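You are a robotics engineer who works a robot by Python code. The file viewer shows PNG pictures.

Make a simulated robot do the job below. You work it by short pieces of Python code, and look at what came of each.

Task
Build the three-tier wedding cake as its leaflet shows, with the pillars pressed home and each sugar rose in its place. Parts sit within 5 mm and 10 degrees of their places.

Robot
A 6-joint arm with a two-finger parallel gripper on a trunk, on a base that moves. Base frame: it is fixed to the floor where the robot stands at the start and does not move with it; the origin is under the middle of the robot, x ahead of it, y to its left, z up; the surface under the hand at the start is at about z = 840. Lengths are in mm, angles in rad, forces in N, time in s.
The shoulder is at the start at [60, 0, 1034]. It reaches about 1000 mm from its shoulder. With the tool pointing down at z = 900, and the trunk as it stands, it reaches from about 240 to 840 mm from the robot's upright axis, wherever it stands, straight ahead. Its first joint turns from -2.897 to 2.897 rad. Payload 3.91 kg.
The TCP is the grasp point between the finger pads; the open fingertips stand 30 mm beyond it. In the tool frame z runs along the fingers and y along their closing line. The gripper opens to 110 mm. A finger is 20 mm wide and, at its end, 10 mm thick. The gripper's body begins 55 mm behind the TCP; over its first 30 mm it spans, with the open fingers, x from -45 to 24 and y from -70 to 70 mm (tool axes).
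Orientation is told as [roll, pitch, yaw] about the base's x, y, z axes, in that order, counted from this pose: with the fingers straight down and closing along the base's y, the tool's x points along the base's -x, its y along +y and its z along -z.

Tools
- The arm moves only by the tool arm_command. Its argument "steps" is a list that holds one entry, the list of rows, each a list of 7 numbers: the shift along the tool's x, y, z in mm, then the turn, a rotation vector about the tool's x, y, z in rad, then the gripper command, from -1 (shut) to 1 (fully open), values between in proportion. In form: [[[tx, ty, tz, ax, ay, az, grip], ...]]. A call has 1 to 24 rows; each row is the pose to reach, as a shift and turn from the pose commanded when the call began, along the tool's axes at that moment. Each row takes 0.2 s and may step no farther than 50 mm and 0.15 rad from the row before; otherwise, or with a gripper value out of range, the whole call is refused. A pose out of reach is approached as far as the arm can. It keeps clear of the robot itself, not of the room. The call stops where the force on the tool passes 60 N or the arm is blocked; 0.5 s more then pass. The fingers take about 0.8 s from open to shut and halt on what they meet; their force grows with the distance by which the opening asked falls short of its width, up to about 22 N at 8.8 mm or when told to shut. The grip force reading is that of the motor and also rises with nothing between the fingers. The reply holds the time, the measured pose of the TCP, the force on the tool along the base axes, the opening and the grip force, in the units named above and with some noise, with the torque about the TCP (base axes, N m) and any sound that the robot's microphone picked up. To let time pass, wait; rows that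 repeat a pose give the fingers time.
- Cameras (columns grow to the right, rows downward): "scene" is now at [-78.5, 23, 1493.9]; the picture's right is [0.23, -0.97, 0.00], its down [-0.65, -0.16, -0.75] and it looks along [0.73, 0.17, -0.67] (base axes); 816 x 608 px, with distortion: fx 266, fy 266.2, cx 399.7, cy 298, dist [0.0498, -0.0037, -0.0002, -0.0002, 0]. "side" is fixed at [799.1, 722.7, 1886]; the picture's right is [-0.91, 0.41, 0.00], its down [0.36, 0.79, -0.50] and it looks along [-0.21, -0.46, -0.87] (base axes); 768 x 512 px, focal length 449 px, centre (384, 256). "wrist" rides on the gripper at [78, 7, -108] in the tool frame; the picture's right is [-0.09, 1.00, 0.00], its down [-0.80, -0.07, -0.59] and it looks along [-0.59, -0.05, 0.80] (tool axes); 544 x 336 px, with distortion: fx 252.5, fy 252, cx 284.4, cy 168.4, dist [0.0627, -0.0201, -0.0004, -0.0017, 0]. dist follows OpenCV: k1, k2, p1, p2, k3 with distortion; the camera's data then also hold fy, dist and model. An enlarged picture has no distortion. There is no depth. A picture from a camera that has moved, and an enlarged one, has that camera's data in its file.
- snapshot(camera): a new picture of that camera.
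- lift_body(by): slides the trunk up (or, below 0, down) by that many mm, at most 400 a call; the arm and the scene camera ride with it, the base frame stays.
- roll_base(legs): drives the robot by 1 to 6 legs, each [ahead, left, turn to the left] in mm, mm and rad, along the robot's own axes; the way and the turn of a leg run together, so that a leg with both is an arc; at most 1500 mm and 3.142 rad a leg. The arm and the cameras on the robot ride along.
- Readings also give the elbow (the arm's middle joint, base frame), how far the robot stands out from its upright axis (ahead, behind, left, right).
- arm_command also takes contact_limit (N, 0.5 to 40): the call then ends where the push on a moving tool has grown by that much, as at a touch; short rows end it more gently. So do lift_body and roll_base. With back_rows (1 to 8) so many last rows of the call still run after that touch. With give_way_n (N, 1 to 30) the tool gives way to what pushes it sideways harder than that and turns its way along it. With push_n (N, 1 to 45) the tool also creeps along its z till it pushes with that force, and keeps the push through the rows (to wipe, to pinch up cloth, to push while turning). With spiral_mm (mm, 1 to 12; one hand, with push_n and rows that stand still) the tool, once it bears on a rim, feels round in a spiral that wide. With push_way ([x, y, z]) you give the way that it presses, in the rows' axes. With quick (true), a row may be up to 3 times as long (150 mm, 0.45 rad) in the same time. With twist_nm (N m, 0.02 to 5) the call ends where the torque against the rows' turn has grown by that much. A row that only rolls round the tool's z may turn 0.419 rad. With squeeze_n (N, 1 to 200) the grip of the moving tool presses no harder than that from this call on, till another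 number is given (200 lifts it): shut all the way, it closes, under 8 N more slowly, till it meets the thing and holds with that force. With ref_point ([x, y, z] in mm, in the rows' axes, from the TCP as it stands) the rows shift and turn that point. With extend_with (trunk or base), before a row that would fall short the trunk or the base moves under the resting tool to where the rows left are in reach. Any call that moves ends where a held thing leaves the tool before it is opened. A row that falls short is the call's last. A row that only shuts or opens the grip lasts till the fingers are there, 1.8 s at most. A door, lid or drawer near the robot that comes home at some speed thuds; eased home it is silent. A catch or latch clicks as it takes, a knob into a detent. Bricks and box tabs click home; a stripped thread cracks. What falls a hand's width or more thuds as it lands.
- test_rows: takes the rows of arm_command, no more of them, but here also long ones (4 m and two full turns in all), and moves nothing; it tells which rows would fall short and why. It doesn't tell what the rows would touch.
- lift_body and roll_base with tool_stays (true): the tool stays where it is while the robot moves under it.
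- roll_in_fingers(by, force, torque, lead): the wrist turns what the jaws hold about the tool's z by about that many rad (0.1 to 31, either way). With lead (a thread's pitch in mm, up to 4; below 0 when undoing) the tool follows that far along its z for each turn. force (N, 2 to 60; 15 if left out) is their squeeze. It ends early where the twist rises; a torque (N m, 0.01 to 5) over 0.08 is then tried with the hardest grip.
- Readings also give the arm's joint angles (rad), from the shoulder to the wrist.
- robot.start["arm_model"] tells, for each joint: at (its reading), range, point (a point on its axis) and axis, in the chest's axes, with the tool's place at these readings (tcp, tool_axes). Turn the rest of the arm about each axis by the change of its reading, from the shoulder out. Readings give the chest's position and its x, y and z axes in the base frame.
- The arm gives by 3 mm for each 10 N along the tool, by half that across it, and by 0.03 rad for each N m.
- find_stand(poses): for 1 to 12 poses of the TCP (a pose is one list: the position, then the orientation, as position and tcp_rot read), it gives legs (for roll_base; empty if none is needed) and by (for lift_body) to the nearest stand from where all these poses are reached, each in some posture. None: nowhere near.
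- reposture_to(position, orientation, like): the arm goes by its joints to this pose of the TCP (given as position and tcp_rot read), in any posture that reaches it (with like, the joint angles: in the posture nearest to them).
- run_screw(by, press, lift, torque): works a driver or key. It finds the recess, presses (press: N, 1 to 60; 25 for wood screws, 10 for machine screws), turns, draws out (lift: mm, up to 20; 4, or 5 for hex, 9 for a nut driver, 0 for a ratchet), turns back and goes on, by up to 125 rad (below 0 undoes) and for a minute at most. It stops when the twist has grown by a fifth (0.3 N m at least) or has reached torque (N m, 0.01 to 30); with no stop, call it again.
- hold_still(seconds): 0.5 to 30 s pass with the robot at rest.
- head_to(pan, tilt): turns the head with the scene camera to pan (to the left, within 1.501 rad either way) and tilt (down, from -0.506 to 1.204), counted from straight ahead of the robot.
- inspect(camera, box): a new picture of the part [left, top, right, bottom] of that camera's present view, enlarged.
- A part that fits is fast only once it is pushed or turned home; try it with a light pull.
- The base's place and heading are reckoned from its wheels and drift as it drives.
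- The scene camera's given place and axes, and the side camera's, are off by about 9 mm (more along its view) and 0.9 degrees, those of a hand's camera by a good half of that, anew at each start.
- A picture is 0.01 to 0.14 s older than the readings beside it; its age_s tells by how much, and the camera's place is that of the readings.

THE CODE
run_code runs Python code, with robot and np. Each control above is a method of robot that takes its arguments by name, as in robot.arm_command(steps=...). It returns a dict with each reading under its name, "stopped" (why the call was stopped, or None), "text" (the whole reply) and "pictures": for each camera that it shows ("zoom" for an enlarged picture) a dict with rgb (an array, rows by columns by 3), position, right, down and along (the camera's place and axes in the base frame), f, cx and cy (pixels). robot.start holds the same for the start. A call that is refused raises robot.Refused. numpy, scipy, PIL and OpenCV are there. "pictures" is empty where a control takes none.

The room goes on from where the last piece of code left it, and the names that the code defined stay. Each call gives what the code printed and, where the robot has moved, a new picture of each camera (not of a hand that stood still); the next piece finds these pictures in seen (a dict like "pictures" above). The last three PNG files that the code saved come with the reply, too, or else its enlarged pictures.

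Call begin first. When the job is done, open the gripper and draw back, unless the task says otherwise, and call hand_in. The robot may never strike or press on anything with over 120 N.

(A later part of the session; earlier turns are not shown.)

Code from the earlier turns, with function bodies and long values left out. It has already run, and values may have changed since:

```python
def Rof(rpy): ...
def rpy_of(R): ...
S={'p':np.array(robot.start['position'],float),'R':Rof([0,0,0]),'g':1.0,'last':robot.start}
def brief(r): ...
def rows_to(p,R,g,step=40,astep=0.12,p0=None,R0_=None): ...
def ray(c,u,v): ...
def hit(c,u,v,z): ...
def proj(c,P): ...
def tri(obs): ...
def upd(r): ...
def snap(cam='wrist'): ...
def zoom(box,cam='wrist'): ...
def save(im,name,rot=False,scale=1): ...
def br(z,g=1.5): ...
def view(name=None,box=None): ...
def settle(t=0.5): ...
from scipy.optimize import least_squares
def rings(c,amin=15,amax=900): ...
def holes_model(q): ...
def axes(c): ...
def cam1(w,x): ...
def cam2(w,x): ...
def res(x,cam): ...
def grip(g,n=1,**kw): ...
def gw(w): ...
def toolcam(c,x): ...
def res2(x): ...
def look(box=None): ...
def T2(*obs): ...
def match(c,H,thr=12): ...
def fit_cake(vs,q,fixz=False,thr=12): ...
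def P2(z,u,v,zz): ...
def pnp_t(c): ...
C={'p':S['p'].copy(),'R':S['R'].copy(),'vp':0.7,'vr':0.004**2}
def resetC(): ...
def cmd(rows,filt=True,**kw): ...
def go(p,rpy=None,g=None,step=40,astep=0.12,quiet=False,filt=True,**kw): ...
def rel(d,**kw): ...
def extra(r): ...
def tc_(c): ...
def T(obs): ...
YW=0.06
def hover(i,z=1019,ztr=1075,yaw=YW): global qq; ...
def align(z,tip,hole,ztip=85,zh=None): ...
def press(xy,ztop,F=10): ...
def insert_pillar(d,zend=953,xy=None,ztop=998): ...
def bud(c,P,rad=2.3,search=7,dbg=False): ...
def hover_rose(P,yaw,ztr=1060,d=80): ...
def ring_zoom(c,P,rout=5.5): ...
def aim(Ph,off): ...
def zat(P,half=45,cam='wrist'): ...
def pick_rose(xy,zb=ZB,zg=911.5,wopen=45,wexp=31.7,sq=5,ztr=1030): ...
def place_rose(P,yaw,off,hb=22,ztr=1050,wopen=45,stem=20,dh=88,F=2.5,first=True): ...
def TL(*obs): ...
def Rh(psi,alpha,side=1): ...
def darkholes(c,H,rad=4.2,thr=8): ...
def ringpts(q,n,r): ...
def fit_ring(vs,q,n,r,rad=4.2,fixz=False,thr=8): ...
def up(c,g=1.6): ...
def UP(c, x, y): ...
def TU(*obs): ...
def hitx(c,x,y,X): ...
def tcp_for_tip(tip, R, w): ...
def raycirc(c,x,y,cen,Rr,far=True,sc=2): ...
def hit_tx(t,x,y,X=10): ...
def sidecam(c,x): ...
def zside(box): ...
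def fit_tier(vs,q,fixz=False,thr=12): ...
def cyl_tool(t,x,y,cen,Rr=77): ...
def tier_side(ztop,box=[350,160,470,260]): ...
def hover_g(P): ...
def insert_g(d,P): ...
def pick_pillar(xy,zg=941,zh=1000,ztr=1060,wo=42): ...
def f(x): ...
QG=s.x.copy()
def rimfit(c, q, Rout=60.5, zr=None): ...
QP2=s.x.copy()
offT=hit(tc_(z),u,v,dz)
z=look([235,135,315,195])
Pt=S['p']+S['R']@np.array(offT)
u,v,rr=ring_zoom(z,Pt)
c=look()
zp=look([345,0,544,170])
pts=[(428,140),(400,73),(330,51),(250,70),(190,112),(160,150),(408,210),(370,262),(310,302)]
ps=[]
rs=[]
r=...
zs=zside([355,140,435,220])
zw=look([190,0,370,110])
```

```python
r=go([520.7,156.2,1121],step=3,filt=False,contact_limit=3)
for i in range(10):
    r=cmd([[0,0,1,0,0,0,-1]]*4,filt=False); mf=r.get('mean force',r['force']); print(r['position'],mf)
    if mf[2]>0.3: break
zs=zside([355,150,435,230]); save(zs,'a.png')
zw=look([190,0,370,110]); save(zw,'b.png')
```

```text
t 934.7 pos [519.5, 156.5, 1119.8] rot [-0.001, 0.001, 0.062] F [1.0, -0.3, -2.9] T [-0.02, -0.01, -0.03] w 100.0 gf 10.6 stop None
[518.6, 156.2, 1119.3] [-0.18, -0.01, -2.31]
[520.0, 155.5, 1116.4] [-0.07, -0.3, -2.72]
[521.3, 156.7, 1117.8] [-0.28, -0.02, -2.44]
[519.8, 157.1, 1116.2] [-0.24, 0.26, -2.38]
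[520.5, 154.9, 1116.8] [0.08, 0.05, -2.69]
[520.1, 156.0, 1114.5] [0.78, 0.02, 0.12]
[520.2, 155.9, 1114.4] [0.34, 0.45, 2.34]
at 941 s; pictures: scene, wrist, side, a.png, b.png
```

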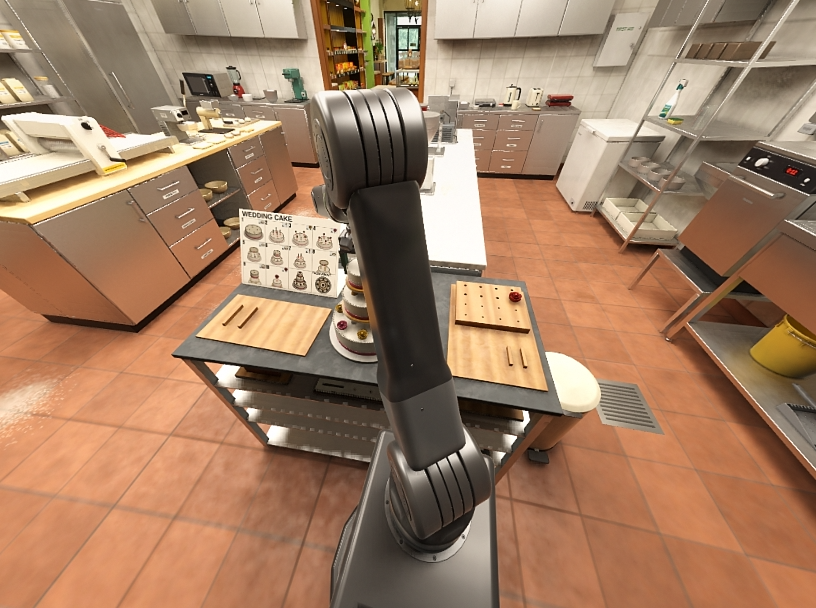

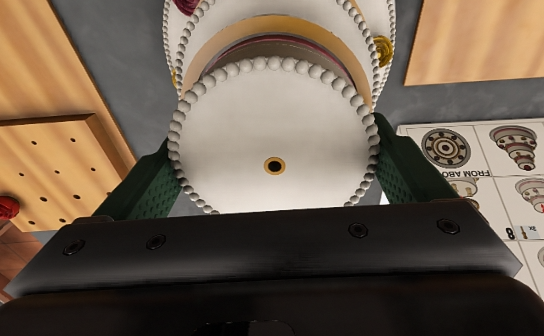

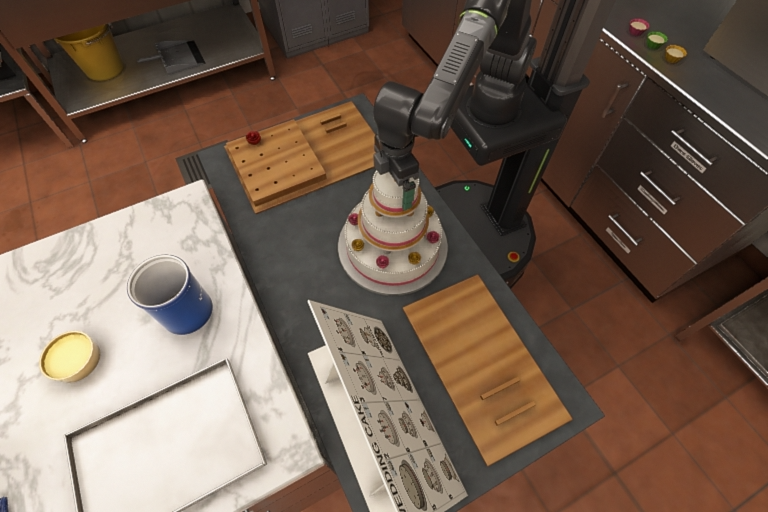

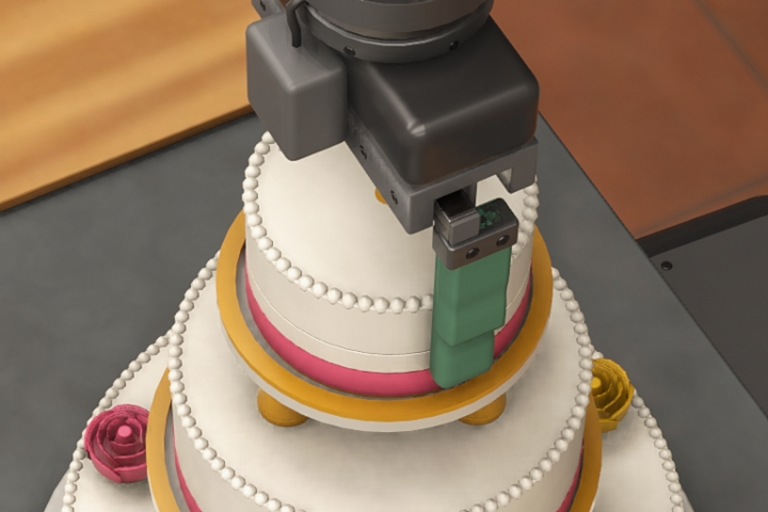

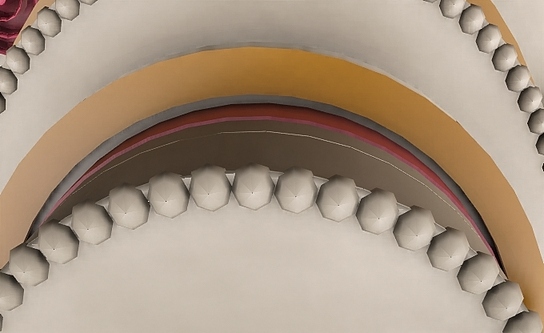

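```python
r=cmd([[0,0,-1,0,0,0,-1]]*2,filt=False)
r=grip(1); r=settle(); brief(r); print(extra(r))
r=rel([0,0,42],step=5,contact_limit=3,filt=False)
r=rel([0,0,45],step=20,filt=False); settle()
zs=zside([355,145,435,225]); save(zs,'a.png')
z=look([235,70,325,130]); PT=np.array([519.3,156,1118.7]); u,v,rr=ring_zoom(z,PT); print(hit(z,u,v,PT[2]),rr); save(z,'b.png')
```

```text
t 942.7 pos [521.3, 156.2, 1114.5] rot [0.001, 0.004, 0.061] F [0.5, -0.5, -0.5] T [0.02, -0.02, 0.0] w 110.0 gf 0.1 stop None
['mean force: [0.06, -0.17, 0.15]']
t 944.9 pos [520.2, 154.8, 1156.8] rot [0.001, 0.002, 0.061] F [-0.7, -0.3, 0.0] T [0.03, -0.01, -0.01] w 110.0 gf 0.1 stop None
t 946.0 pos [519.7, 155.9, 1202.3] rot [0.001, 0.002, 0.061] F [0.8, 0.0, 0.8] T [0.0, -0.03, 0.01] w 110.0 gf 0.1 stop None
[ 518.5056  156.767  1118.7   ] 3.3808139588233312
at 946 s; pictures: scene, wrist, side, a.png, b.png
```

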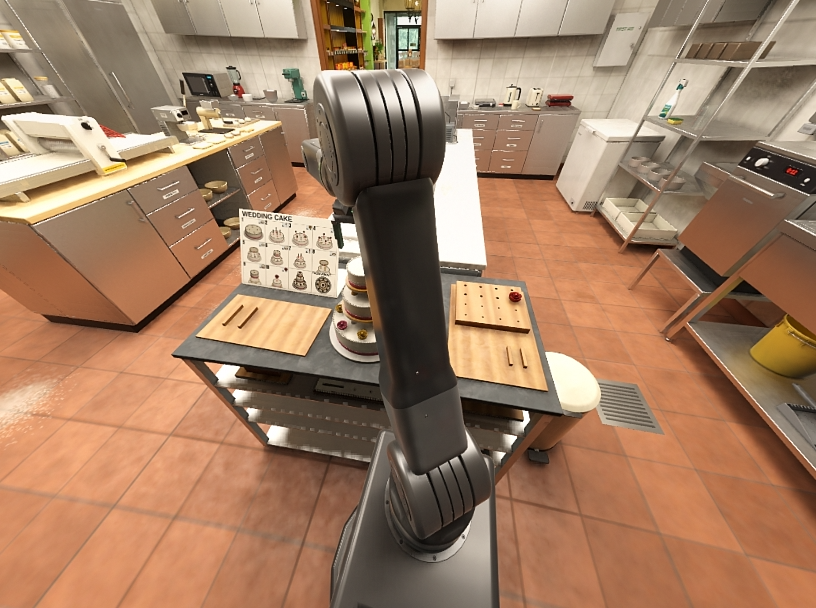

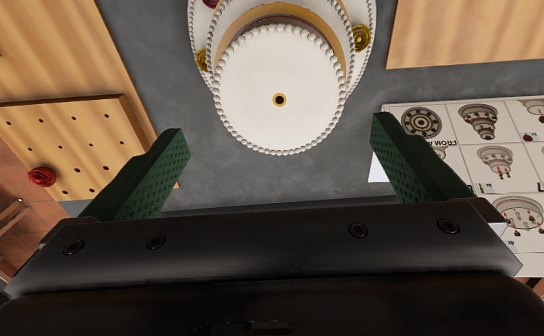

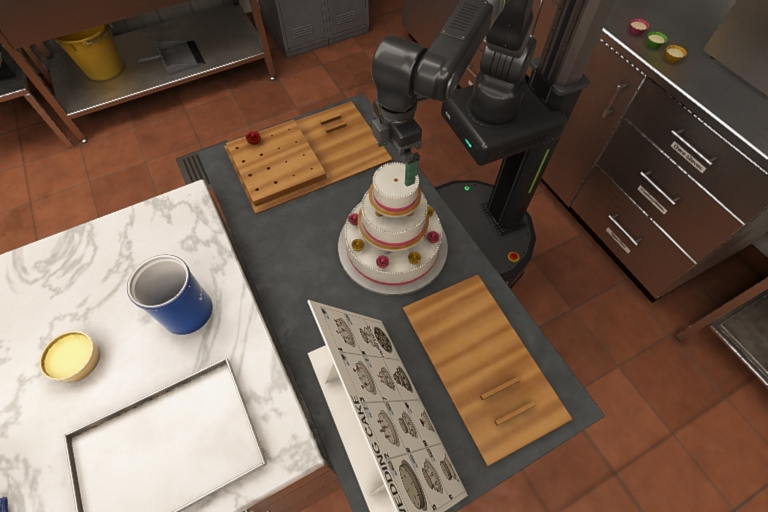

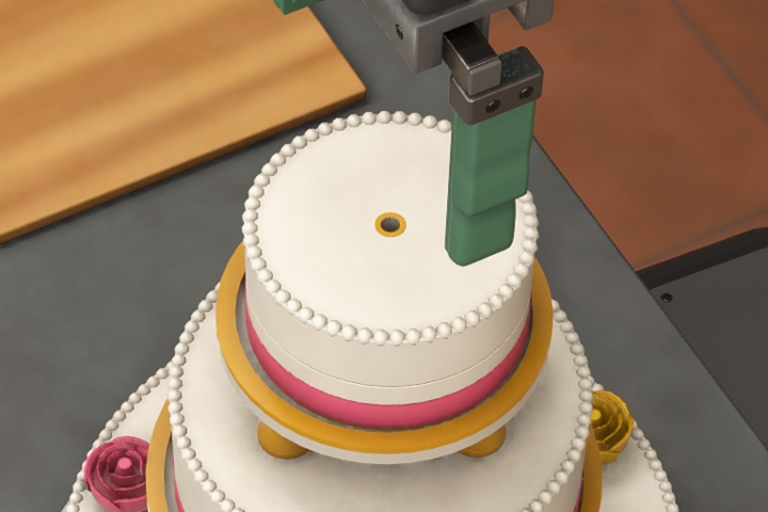

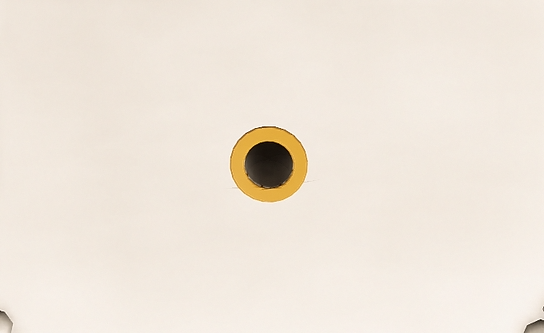

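```python
r=go([620,-120,1200],[0,0,YW],filt=False)
r=go([748,-337.5,1030],[0,0,YW],gw(60),filt=False); settle()
PR=np.array([758.5,-337.5,904.5])
z1=zat(PR,half=40); save(z1,'a.png')
r=go([758.5,-337.5,966],step=30); settle()
z2=look([215,60,345,140]); save(z2,'b.png')
for z in (z1,z2): 
    u,v=bud(z,PR,rad=3,dbg=True); print(hit(z,u,v,PR[2]))
```

```text
t 949.1 pos [621.7, -119.1, 1198.6] rot [0.001, 0.004, 0.061] F [0.3, 0.4, 0.2] T [0.03, 0.01, 0.04] w 110.0 gf 0.1 stop None
t 951.5 pos [749.4, -339.5, 1028.7] rot [-0.001, -0.001, 0.061] F [0.6, -0.4, -0.1] T [-0.02, -0.01, -0.02] w 59.8 gf 0.1 stop None
t 953.0 pos [759.0, -337.2, 966.7] rot [0.003, 0.002, 0.061] F [-0.1, -0.2, 0.2] T [-0.02, -0.01, -0.02] w 59.8 gf 0.0 stop None
bud 261 176 261.5 175.9 r mm 3.28 contrast 102
[ 760.3431 -339.3146  904.5   ]
bud 254 216 254.9 216.8 r mm 3.25 contrast 99
[ 758.1881 -338.5951  904.5   ]
at 953 s; pictures: scene, wrist, side, a.png, b.png
```

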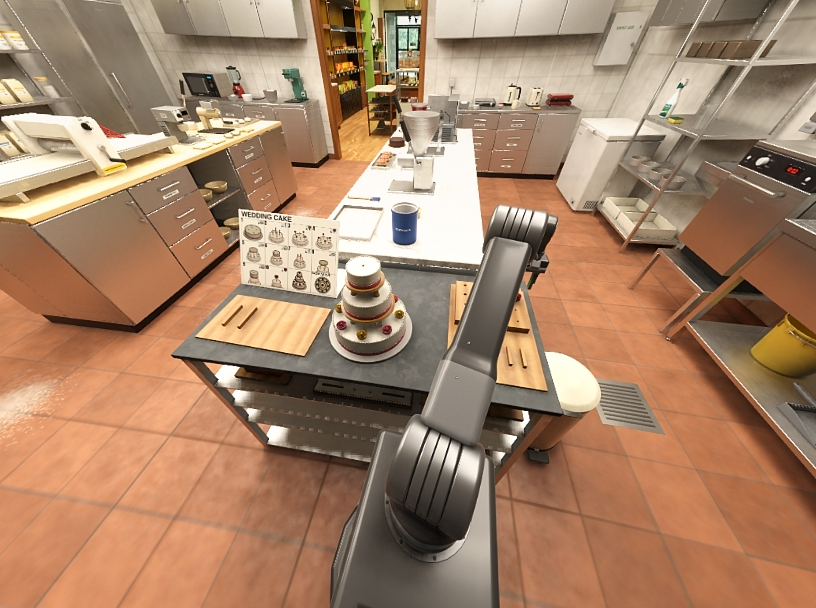

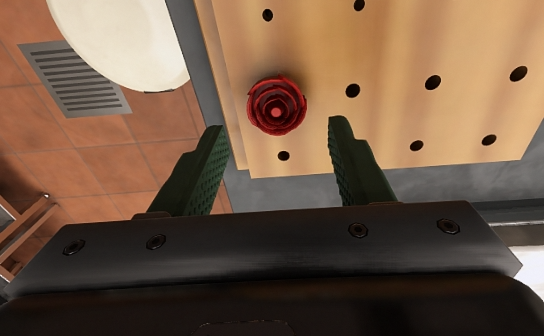

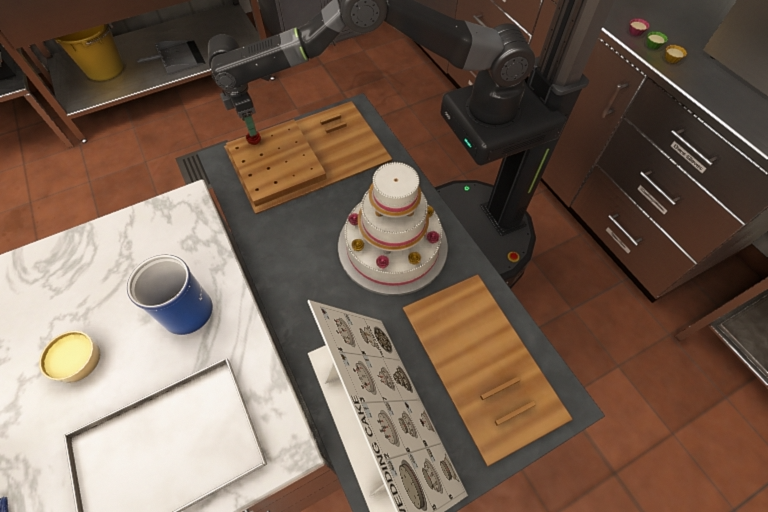

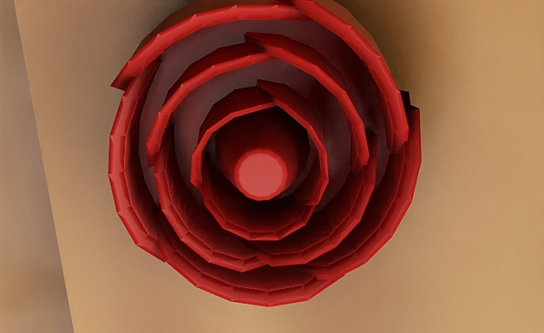

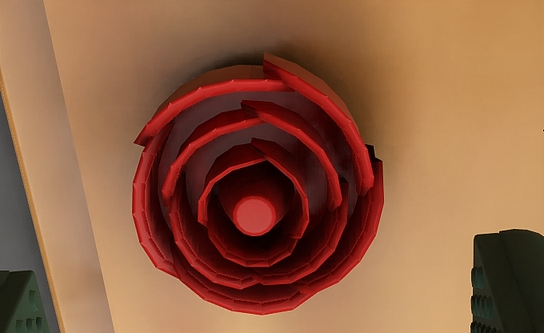

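```python
obs=[]
for p in ([758.5,-275,975],[758.5,-400,975],[725,-338,975],[790,-338,975]):
    go(p,quiet=True); settle()
    z=zat(PR,half=45); u,v=bud(z,PR,rad=3.1,dbg=True); obs.append((z,u,v)); print(hit(z,u,v,905).round(1))
    save(z,'a.png' if len(obs)==1 else 'b.png')
s=least_squares(lambda x:np.concatenate([proj(z,x)[0]-[u,v] for z,u,v in obs]),PR); print(s.x,s.fun.round(1))
PR=s.x
go([PR[0],PR[1],968],quiet=True)
```

```text
bud 273 167 274.3 168.5 r mm 3.25 contrast 110
[ 758.5 -336.7  905. ]
bud 268 168 268.8 168.8 r mm 3.32 contrast 106
[ 758.4 -338.3  905. ]
bud 259 175 259.8 175.9 r mm 3.08 contrast 121
[ 759.8 -338.8  905. ]
bud 275 184 276.0 183.6 r mm 3.45 contrast 92
[ 760.1 -337.2  905. ]
[ 760.0145 -337.7414  903.0316] [-0.5  6.  -1.5  5.9  8.  -6.6 -4.6 -5.5]
at 960 s; pictures: scene, wrist, side, a.png, b.png
```

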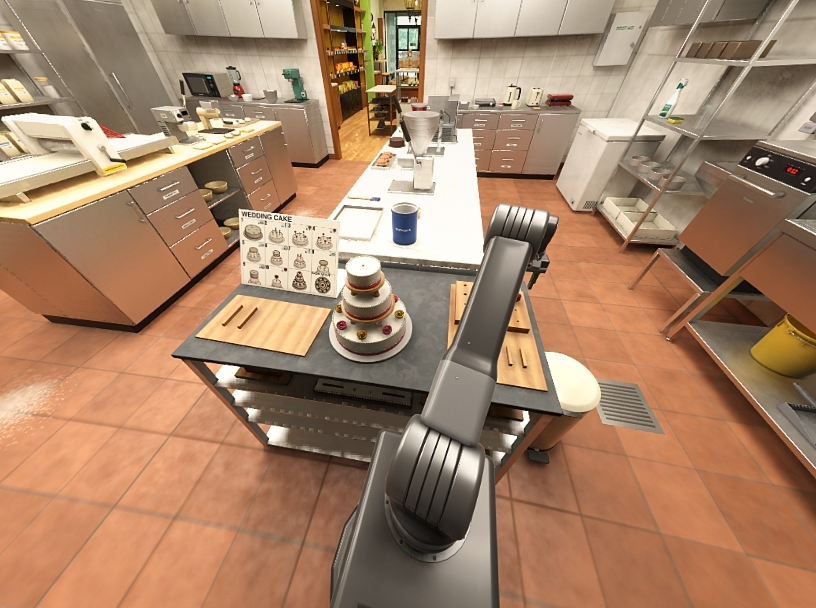

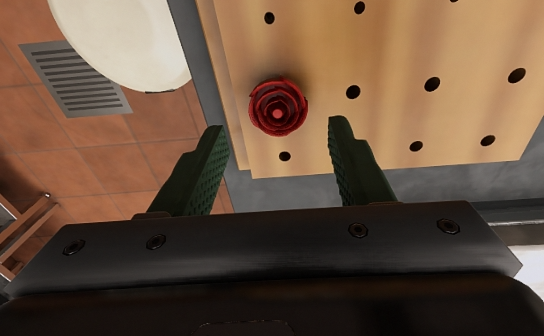

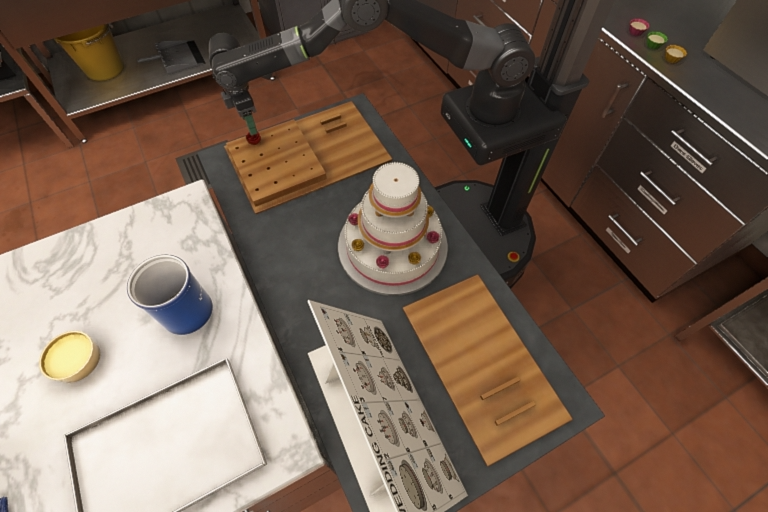

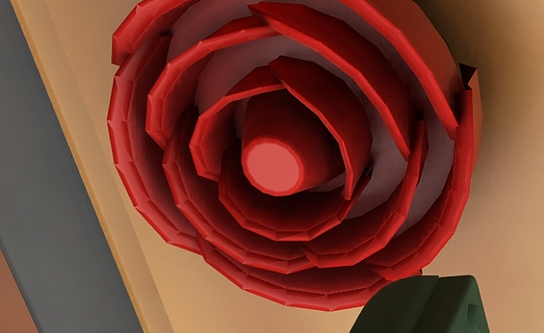

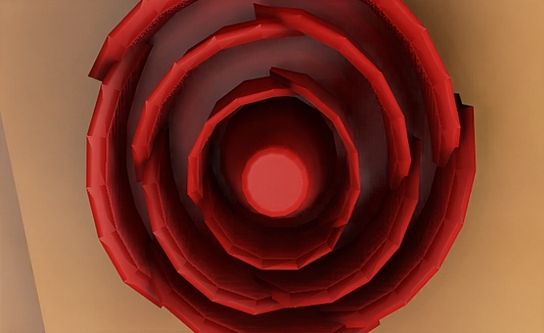

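```python
zb=903.5; settle()
zc=look([215,60,345,140]); u,v=bud(zc,[PR[0],PR[1],zb],rad=3.1,dbg=True); Pb=hit(zc,u,v,zb)+0.6*(C['p']-S['p'])*[1,1,0]; print(Pb)
r=go([Pb[0],Pb[1],911.5],step=10,contact_limit=4); assert not r['stopped']
r=grip(-1,squeeze_n=6); r=settle(); brief(r); print(extra(r))
dz=(S['p'][2]+C['p'][2])/2-zb
z0=look([215,80,345,160]); u,v=bud(z0,S['p']+S['R']@[0,0,dz],rad=3.1,dbg=True); off0=hit(tc_(z0),u,v,dz); print('off0',off0.round(1)); save(z0,'a.png')
if 38<r['gripper_width']<48:
    r=rel([0,0,32],step=5,contact_limit=4)
    if not r['stopped']:
        go(C['p']*[1,1,0]+[0,0,1000],step=30); settle()
        z=look([215,80,345,160]); u,v=bud(z,S['p']+S['R']@[0,0,dz],rad=3.1,dbg=True); off=hit(tc_(z),u,v,dz); print('off',off.round(1)); save(z,'b.png')
```

```text
bud 259 222 259.4 222.8 r mm 3.26 contrast 102
[ 760.8859 -338.047   903.5   ]
t 963.6 pos [760.0, -339.2, 910.5] rot [0.003, 0.002, 0.061] F [-0.5, 0.6, -0.2] T [0.0, 0.0, 0.02] w 59.8 gf 0.0 stop None
t 966.1 pos [759.6, -339.2, 910.3] rot [0.003, 0.0, 0.061] F [1.0, 0.1, -0.1] T [-0.02, 0.0, 0.04] w 42.7 gf 6.3 stop None
['mean force: [-0.24, 0.06, 0.07]']
bud 253 304 253.7 306.9 r mm 3.06 contrast 83
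off0 [1.  0.2 7.3]
t 967.8 pos [759.6, -338.6, 942.5] rot [0.003, 0.0, 0.061] F [0.0, 0.1, -0.1] T [0.03, 0.01, 0.01] w 42.7 gf 5.8 stop None
t 968.7 pos [762.1, -339.9, 1000.8] rot [0.003, 0.0, 0.061] F [0.0, -0.5, -0.1] T [-0.02, -0.01, -0.02] w 42.7 gf 5.7 stop None
bud 253 304 253.8 307.1 r mm 3.07 contrast 74
off [1.  0.2 7.3]
at 969 s; pictures: scene, wrist, side, a.png, b.png
```

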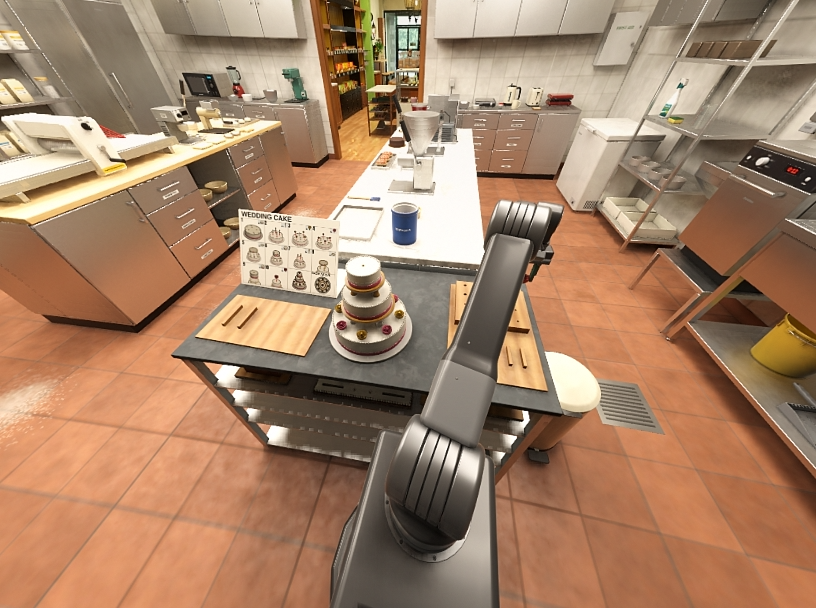

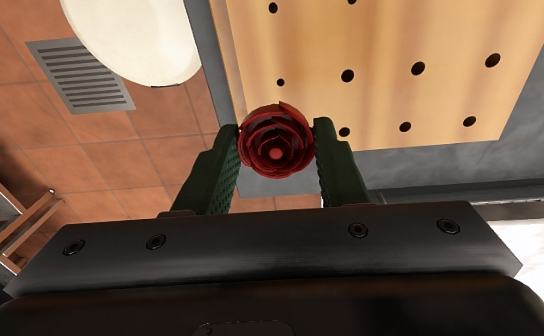

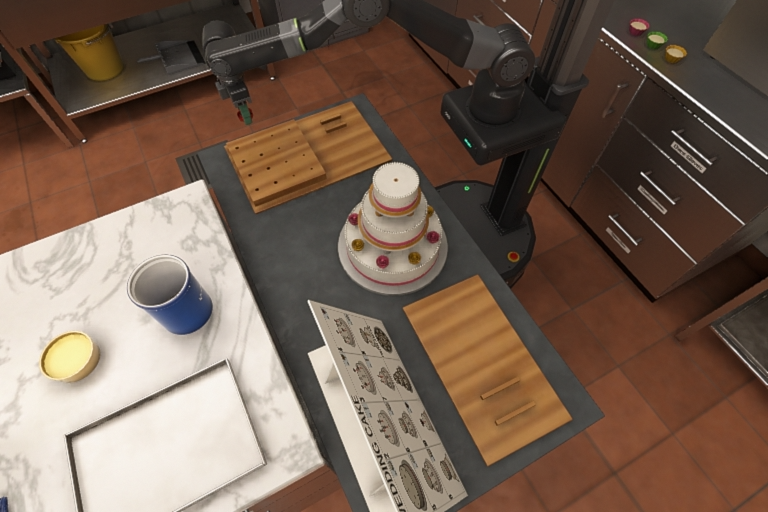

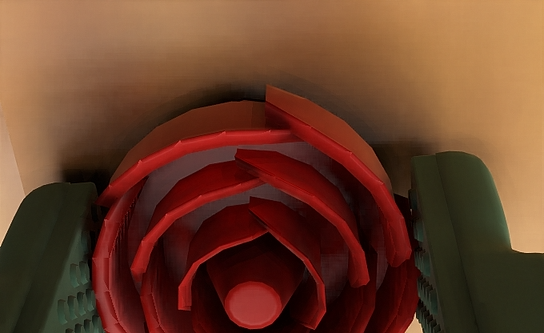

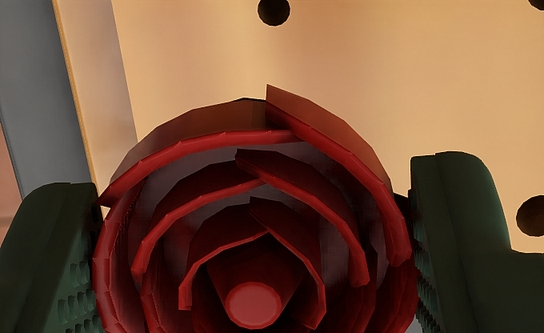

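```python
go([700,-200,1120],[0,0,YW],filt=False,quiet=True)
go([600,-40,1236],[0,0,YW],filt=False,quiet=True)
go([520,156,1236],[0,0,YW],filt=False,step=30); settle()
PT=np.array([519.2,156.2,1118.7])
ds=[]
for it in range(2):
    settle(); z=look([235,55,325,115]); u,v,rr=ring_zoom(z,PT); Ph=hit(z,u,v,PT[2]); d=aim(Ph,[off[0],off[1],55]); ds.append(d); print(Ph.round(1),rr,d.round(1),S['p'],C['p'])
save(z,'b.png')
zs=zside([365,130,430,195]); save(zs,'a.png')
```

```text
t 975.6 pos [520.2, 156.1, 1235.6] rot [0.001, 0.0, 0.061] F [-0.1, -0.5, 0.5] T [-0.01, 0.01, 0.01] w 42.7 gf 5.8 stop None
[ 520.6  156.8 1118.7] 3.407380235527749 [1.3 0.4 0. ] [ 520.3  156.2 1235.5] [ 520.  156. 1236.]
[ 520.6  156.8 1118.7] 3.4039297230117813 [1.3 0.4 0. ] [ 520.3  156.2 1235.5] [ 520.  156. 1236.]
at 977 s; pictures: scene, wrist, side, b.png, a.png
```

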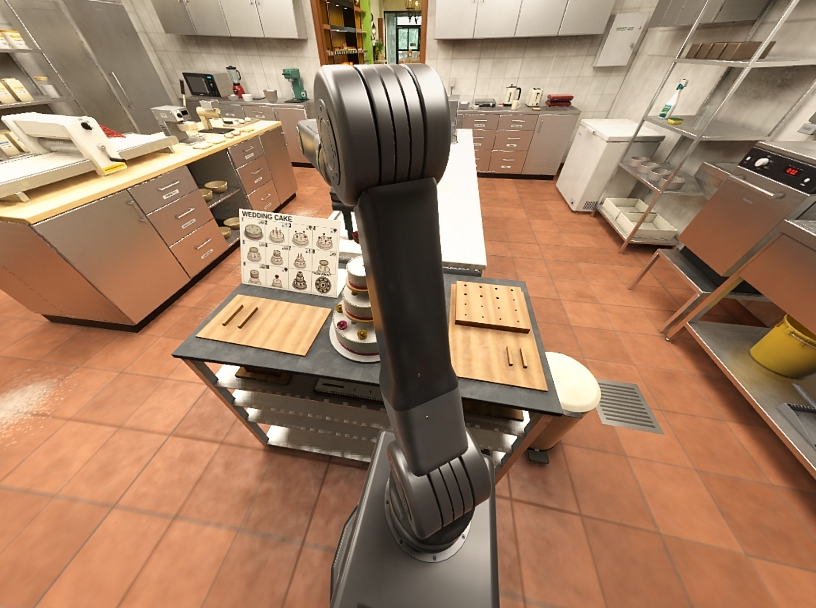

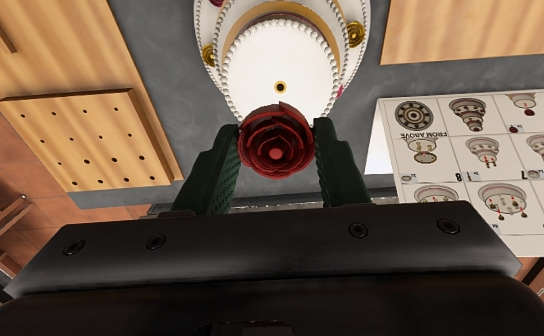

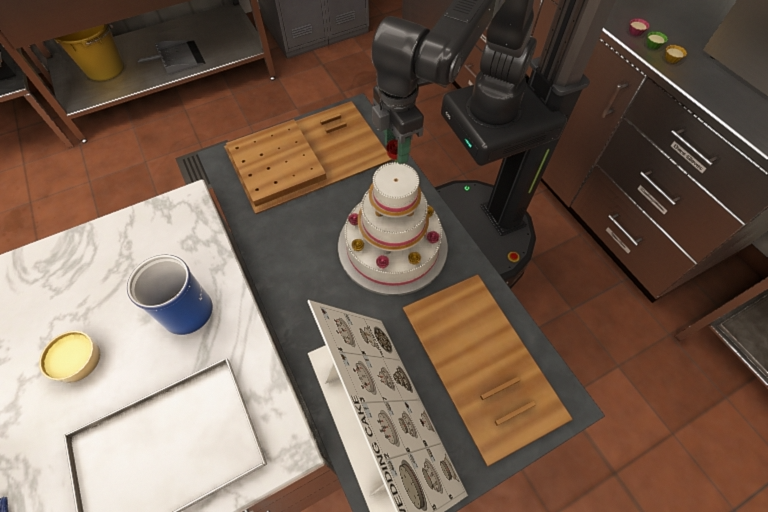

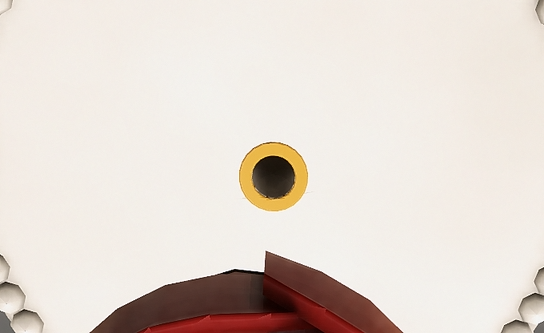

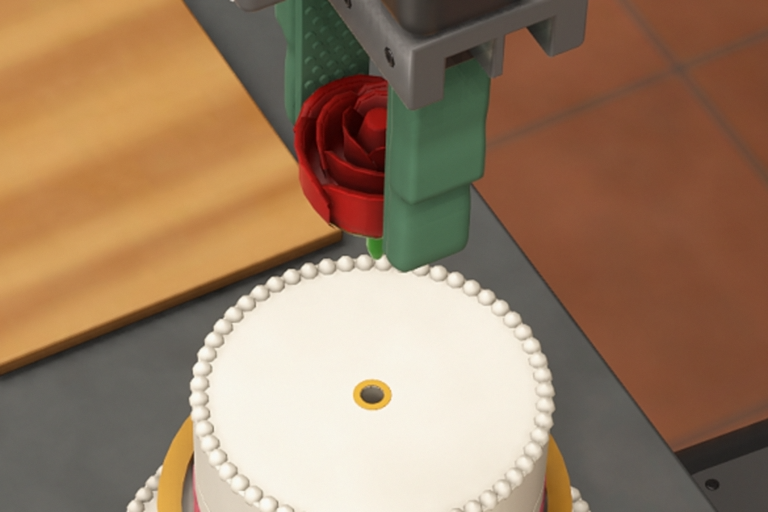

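```python
tgt=np.array([521.0,156.3])
zs_=PT[2]+28.2+off[2]; print('seat',zs_)
r=go([tgt[0],tgt[1],zs_+36],step=10,contact_limit=3); settle()
zs=zside([380,155,415,190]); save(zs,'a.png'); print(S['p'],C['p'])
```

```text
seat 1154.1998862262597
t 979.4 pos [520.9, 156.3, 1188.7] rot [0.001, 0.0, 0.061] F [-0.1, 0.0, 0.0] T [0.03, 0.02, -0.02] w 42.7 gf 5.8 stop None
[ 520.9  156.2 1188.7] [ 520.982   156.3    1189.9297]
at 980 s; pictures: scene, wrist, side, a.png
```

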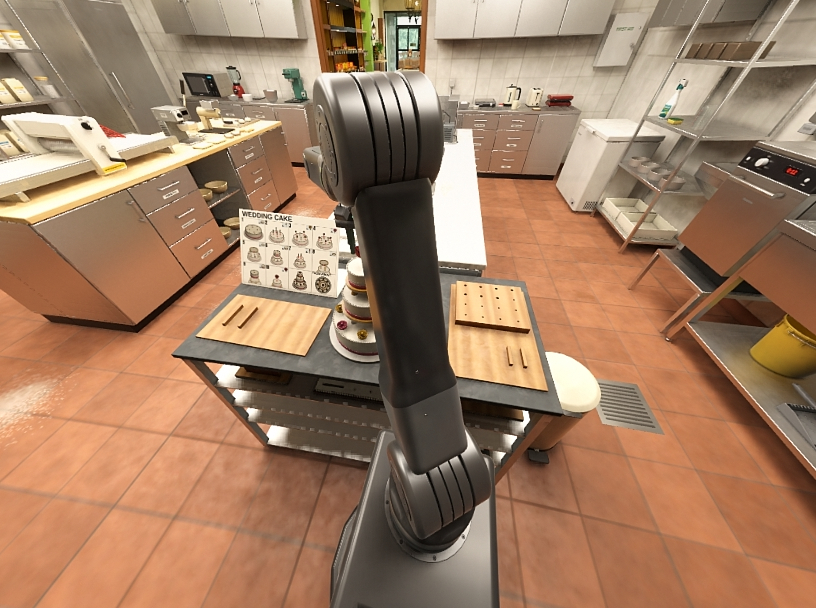

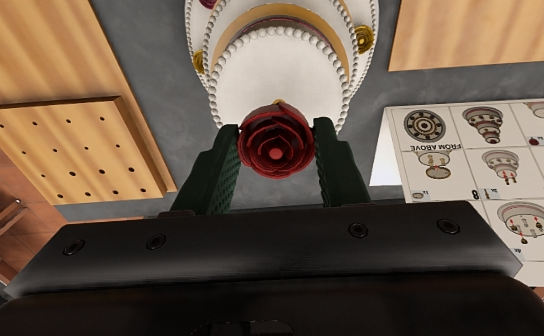

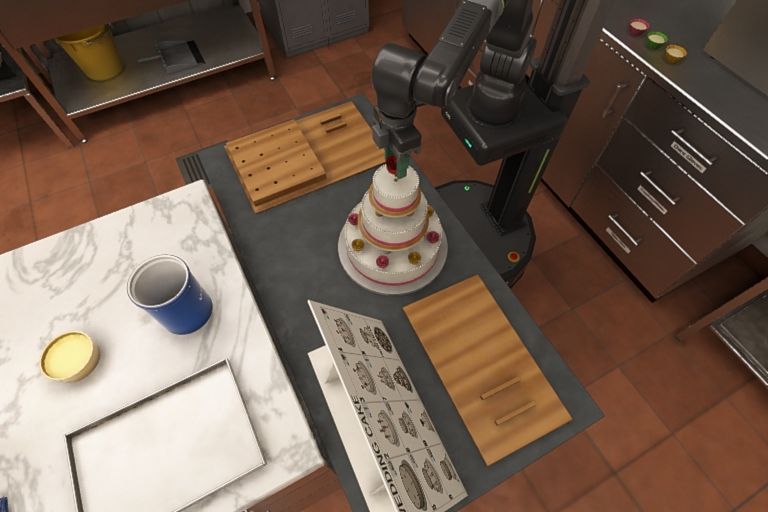

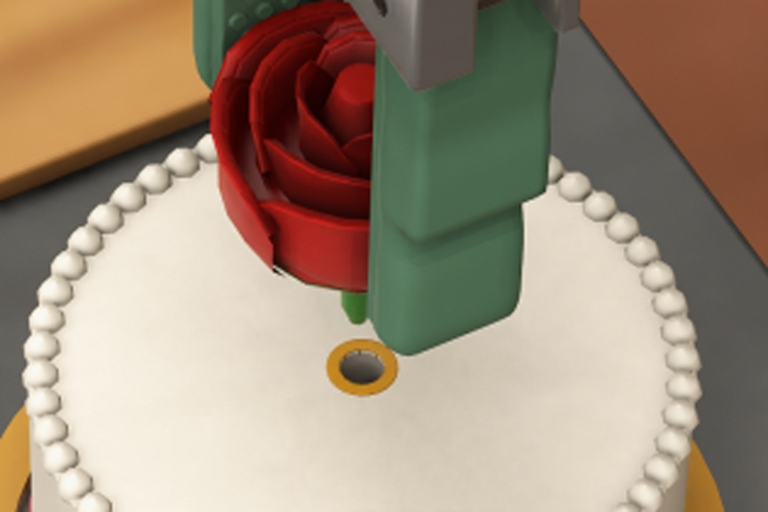

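```python
r=go([520.3,156.5,zs_+26],step=3,contact_limit=3); settle()
zs=zside([380,155,415,190]); save(zs,'a.png')
r=go(C['p']*[1,1,0]+[0,0,zs_+2],step=1.5,contact_limit=3); settle()
zs=zside([380,158,415,193]); save(zs,'b.png')
```

```text
t 981.2 pos [519.9, 154.2, 1179.0] rot [0.001, 0.0, 0.061] F [0.9, 0.3, 0.1] T [0.01, 0.0, 0.0] w 42.7 gf 6.3 stop None
t 985.1 pos [521.3, 156.9, 1157.5] rot [0.001, 0.0, 0.061] F [0.0, -0.3, 0.4] T [-0.03, 0.02, -0.04] w 42.7 gf 5.9 stop None
at 986 s; pictures: scene, wrist, side, a.png, b.png
```

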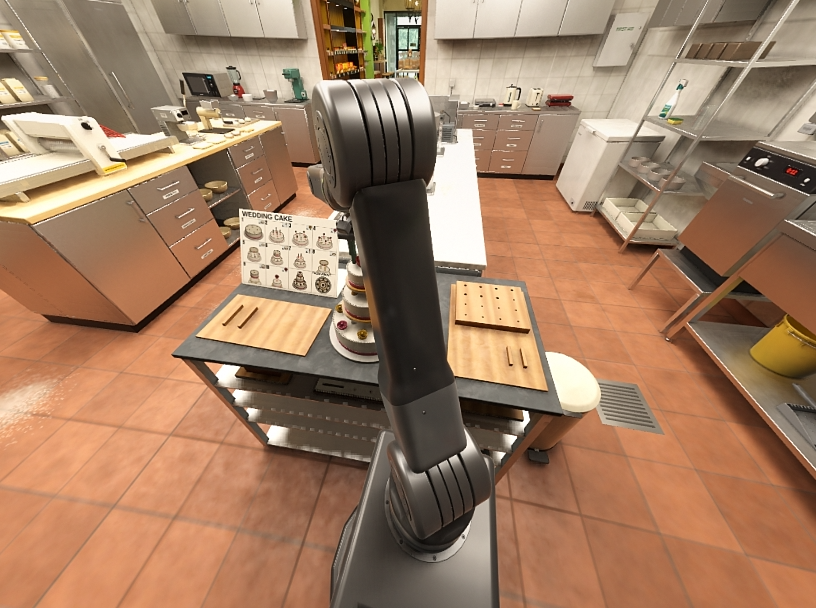

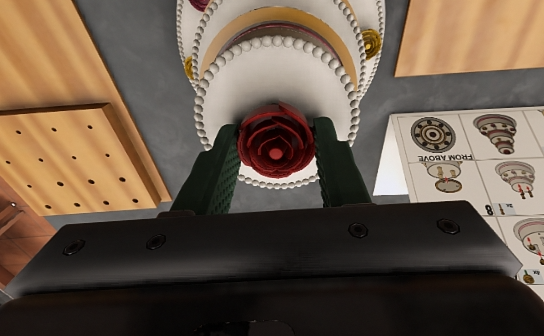

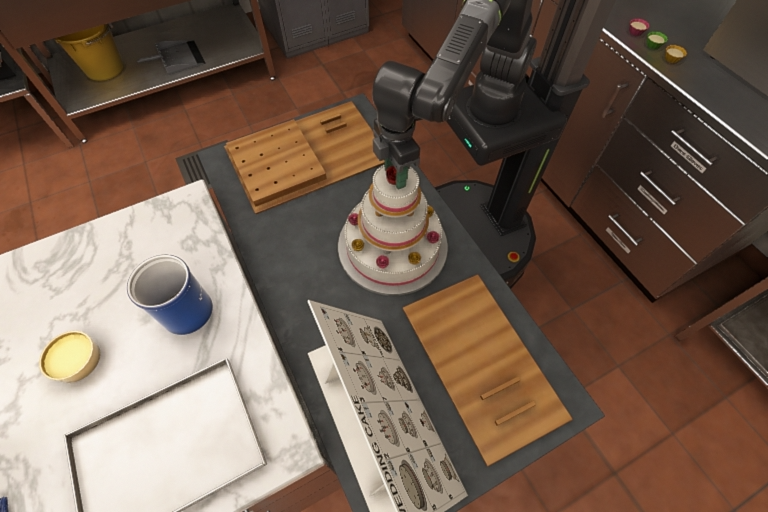

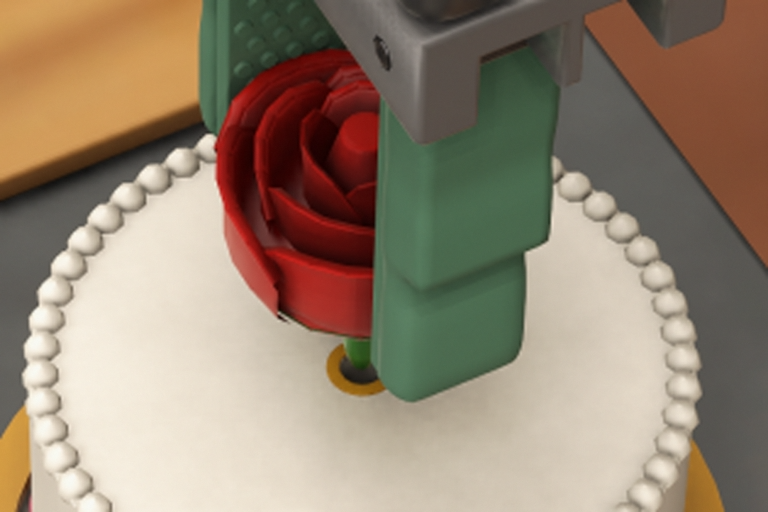

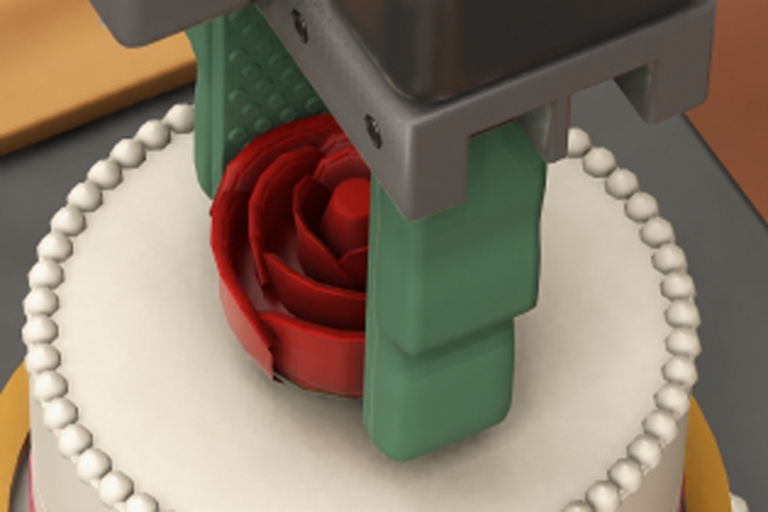

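```python
for i in range(7):
    r=cmd([[0,0,1,0,0,0,-1]]*4,filt=False); mf=r.get('mean force',r['force']); print(r['position'],mf)
    if mf[2]>2.5: break
zs=zside([380,158,415,193]); save(zs,'b.png')
```

```text
[518.9, 156.7, 1156.8] [0.04, 0.77, 2.08]
[518.9, 156.7, 1156.8] [-0.28, 0.54, 4.4]
at 987 s; pictures: scene, wrist, side, b.png
```

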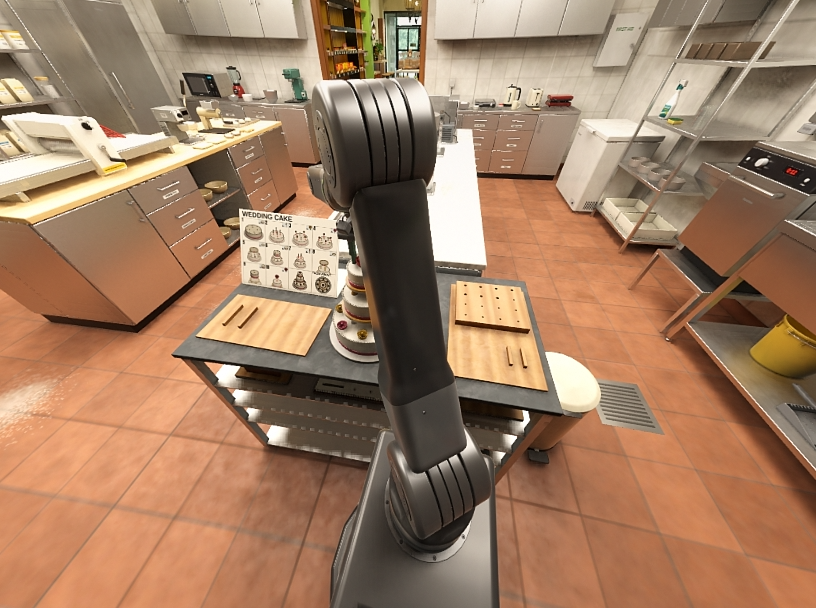

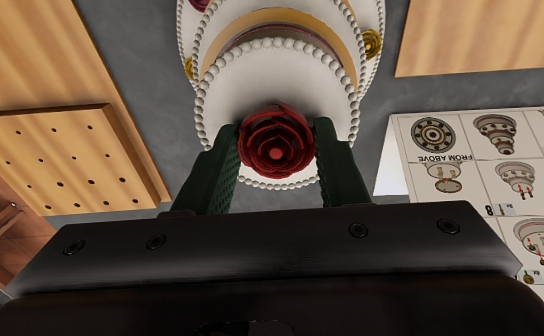

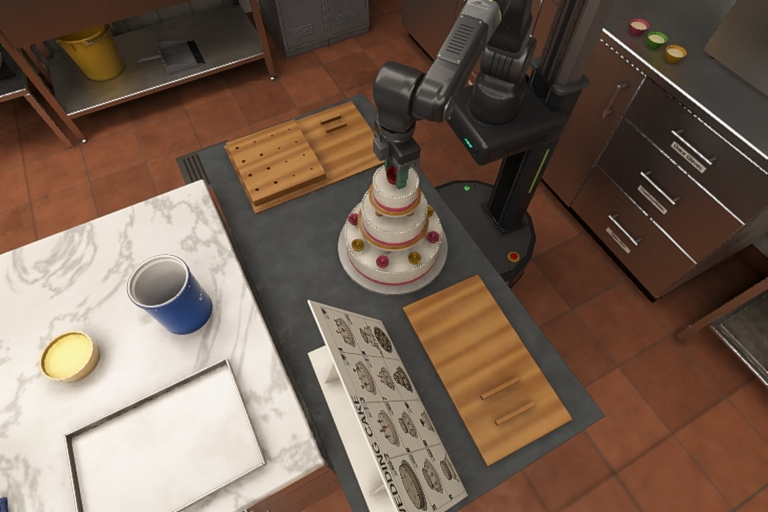

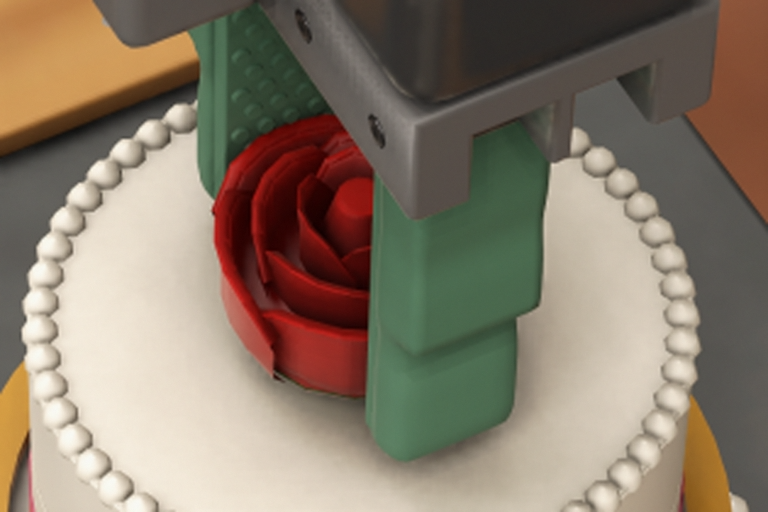

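```python
r=cmd([[0,0,-1.3,0,0,0,-1]]*2,filt=False)
r=grip(gw(62)); r=settle(); brief(r); print(extra(r))
r=rel([0,0,45],step=8,contact_limit=3,filt=False)
r=rel([0,0,40],step=20,filt=False); settle()
zs=zside([378,158,413,193]); save(zs,'a.png')
z=look([225,55,335,145]); save(z,'b.png')
```

```text
t 989.2 pos [520.9, 156.2, 1155.1] rot [0.0, 0.003, 0.061] F [-0.4, -0.3, -0.2] T [-0.02, 0.01, -0.02] w 62.0 gf 0.1 stop None
['mean force: [-0.02, 0.07, 0.17]']
t 991.5 pos [520.6, 154.8, 1199.5] rot [0.0, 0.002, 0.061] F [-0.4, -0.5, -0.8] T [-0.03, -0.03, -0.01] w 62.0 gf 0.0 stop None
t 992.4 pos [519.2, 154.8, 1238.8] rot [0.0, 0.002, 0.061] F [0.2, 0.2, -0.2] T [0.04, -0.02, -0.01] w 62.0 gf 0.0 stop None
at 993 s; pictures: scene, wrist, side, a.png, b.png
```

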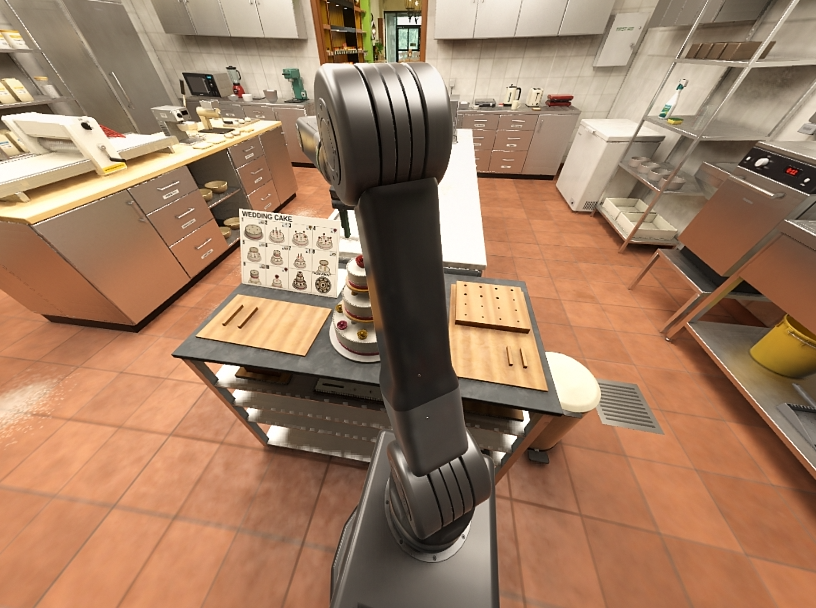

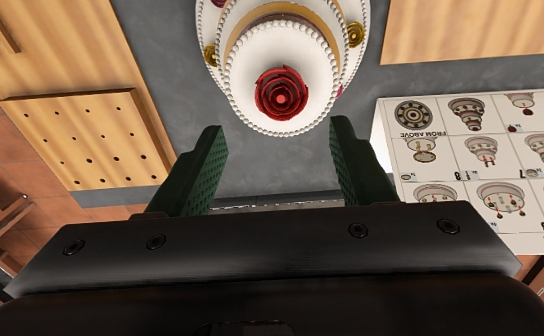

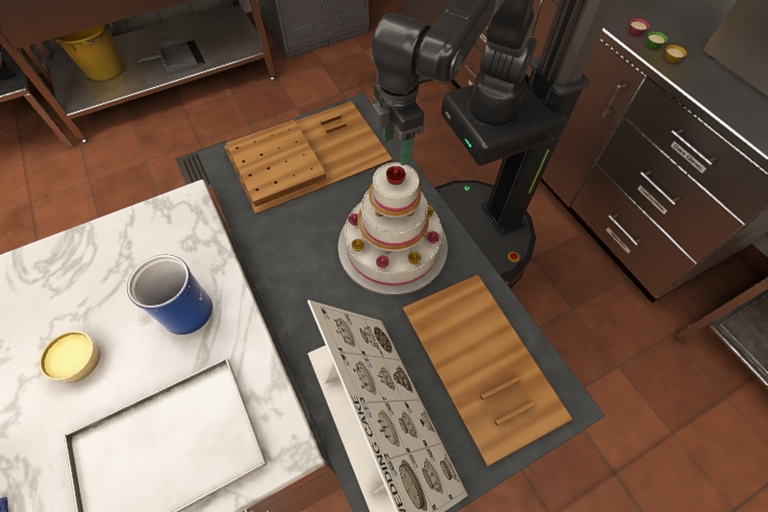

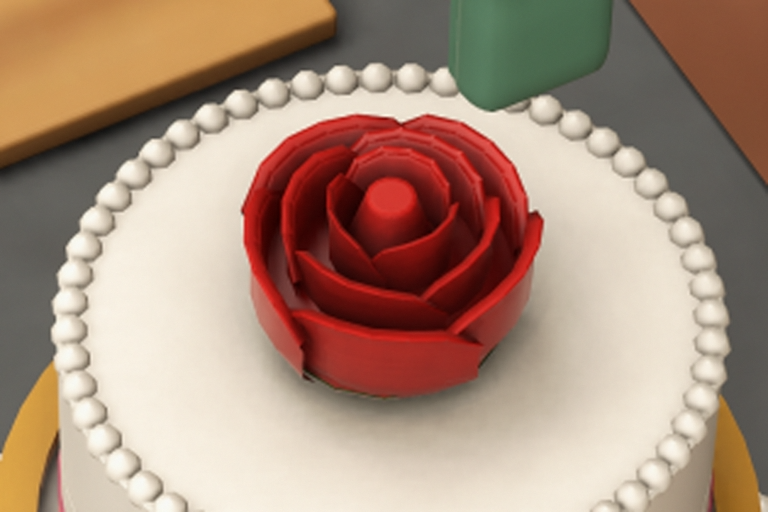

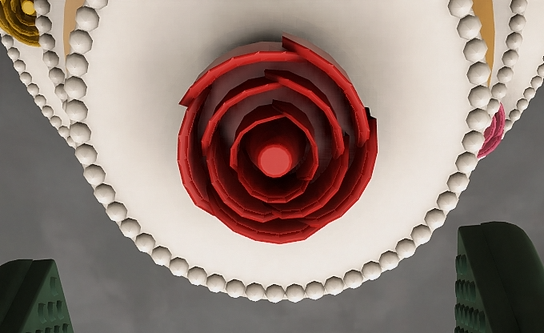

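```python
go([500,-200,1230],[0,0,YW],1,filt=False); settle()
a=zoom([315,235,425,370],'scene'); save(a,'a.png')
b=zoom([235,235,345,305],'scene'); save(b,'b.png')
c=zside([300,155,490,300]); save(c,'c.png')
```

```text
t 995.7 pos [500.0, -200.3, 1230.6] rot [0.001, -0.001, 0.064] F [-0.7, 0.3, 0.3] T [0.01, -0.01, -0.01] w 110.1 gf 0.0 stop None
at 996 s; pictures: scene, wrist, side, a.png, b.png, c.png
```

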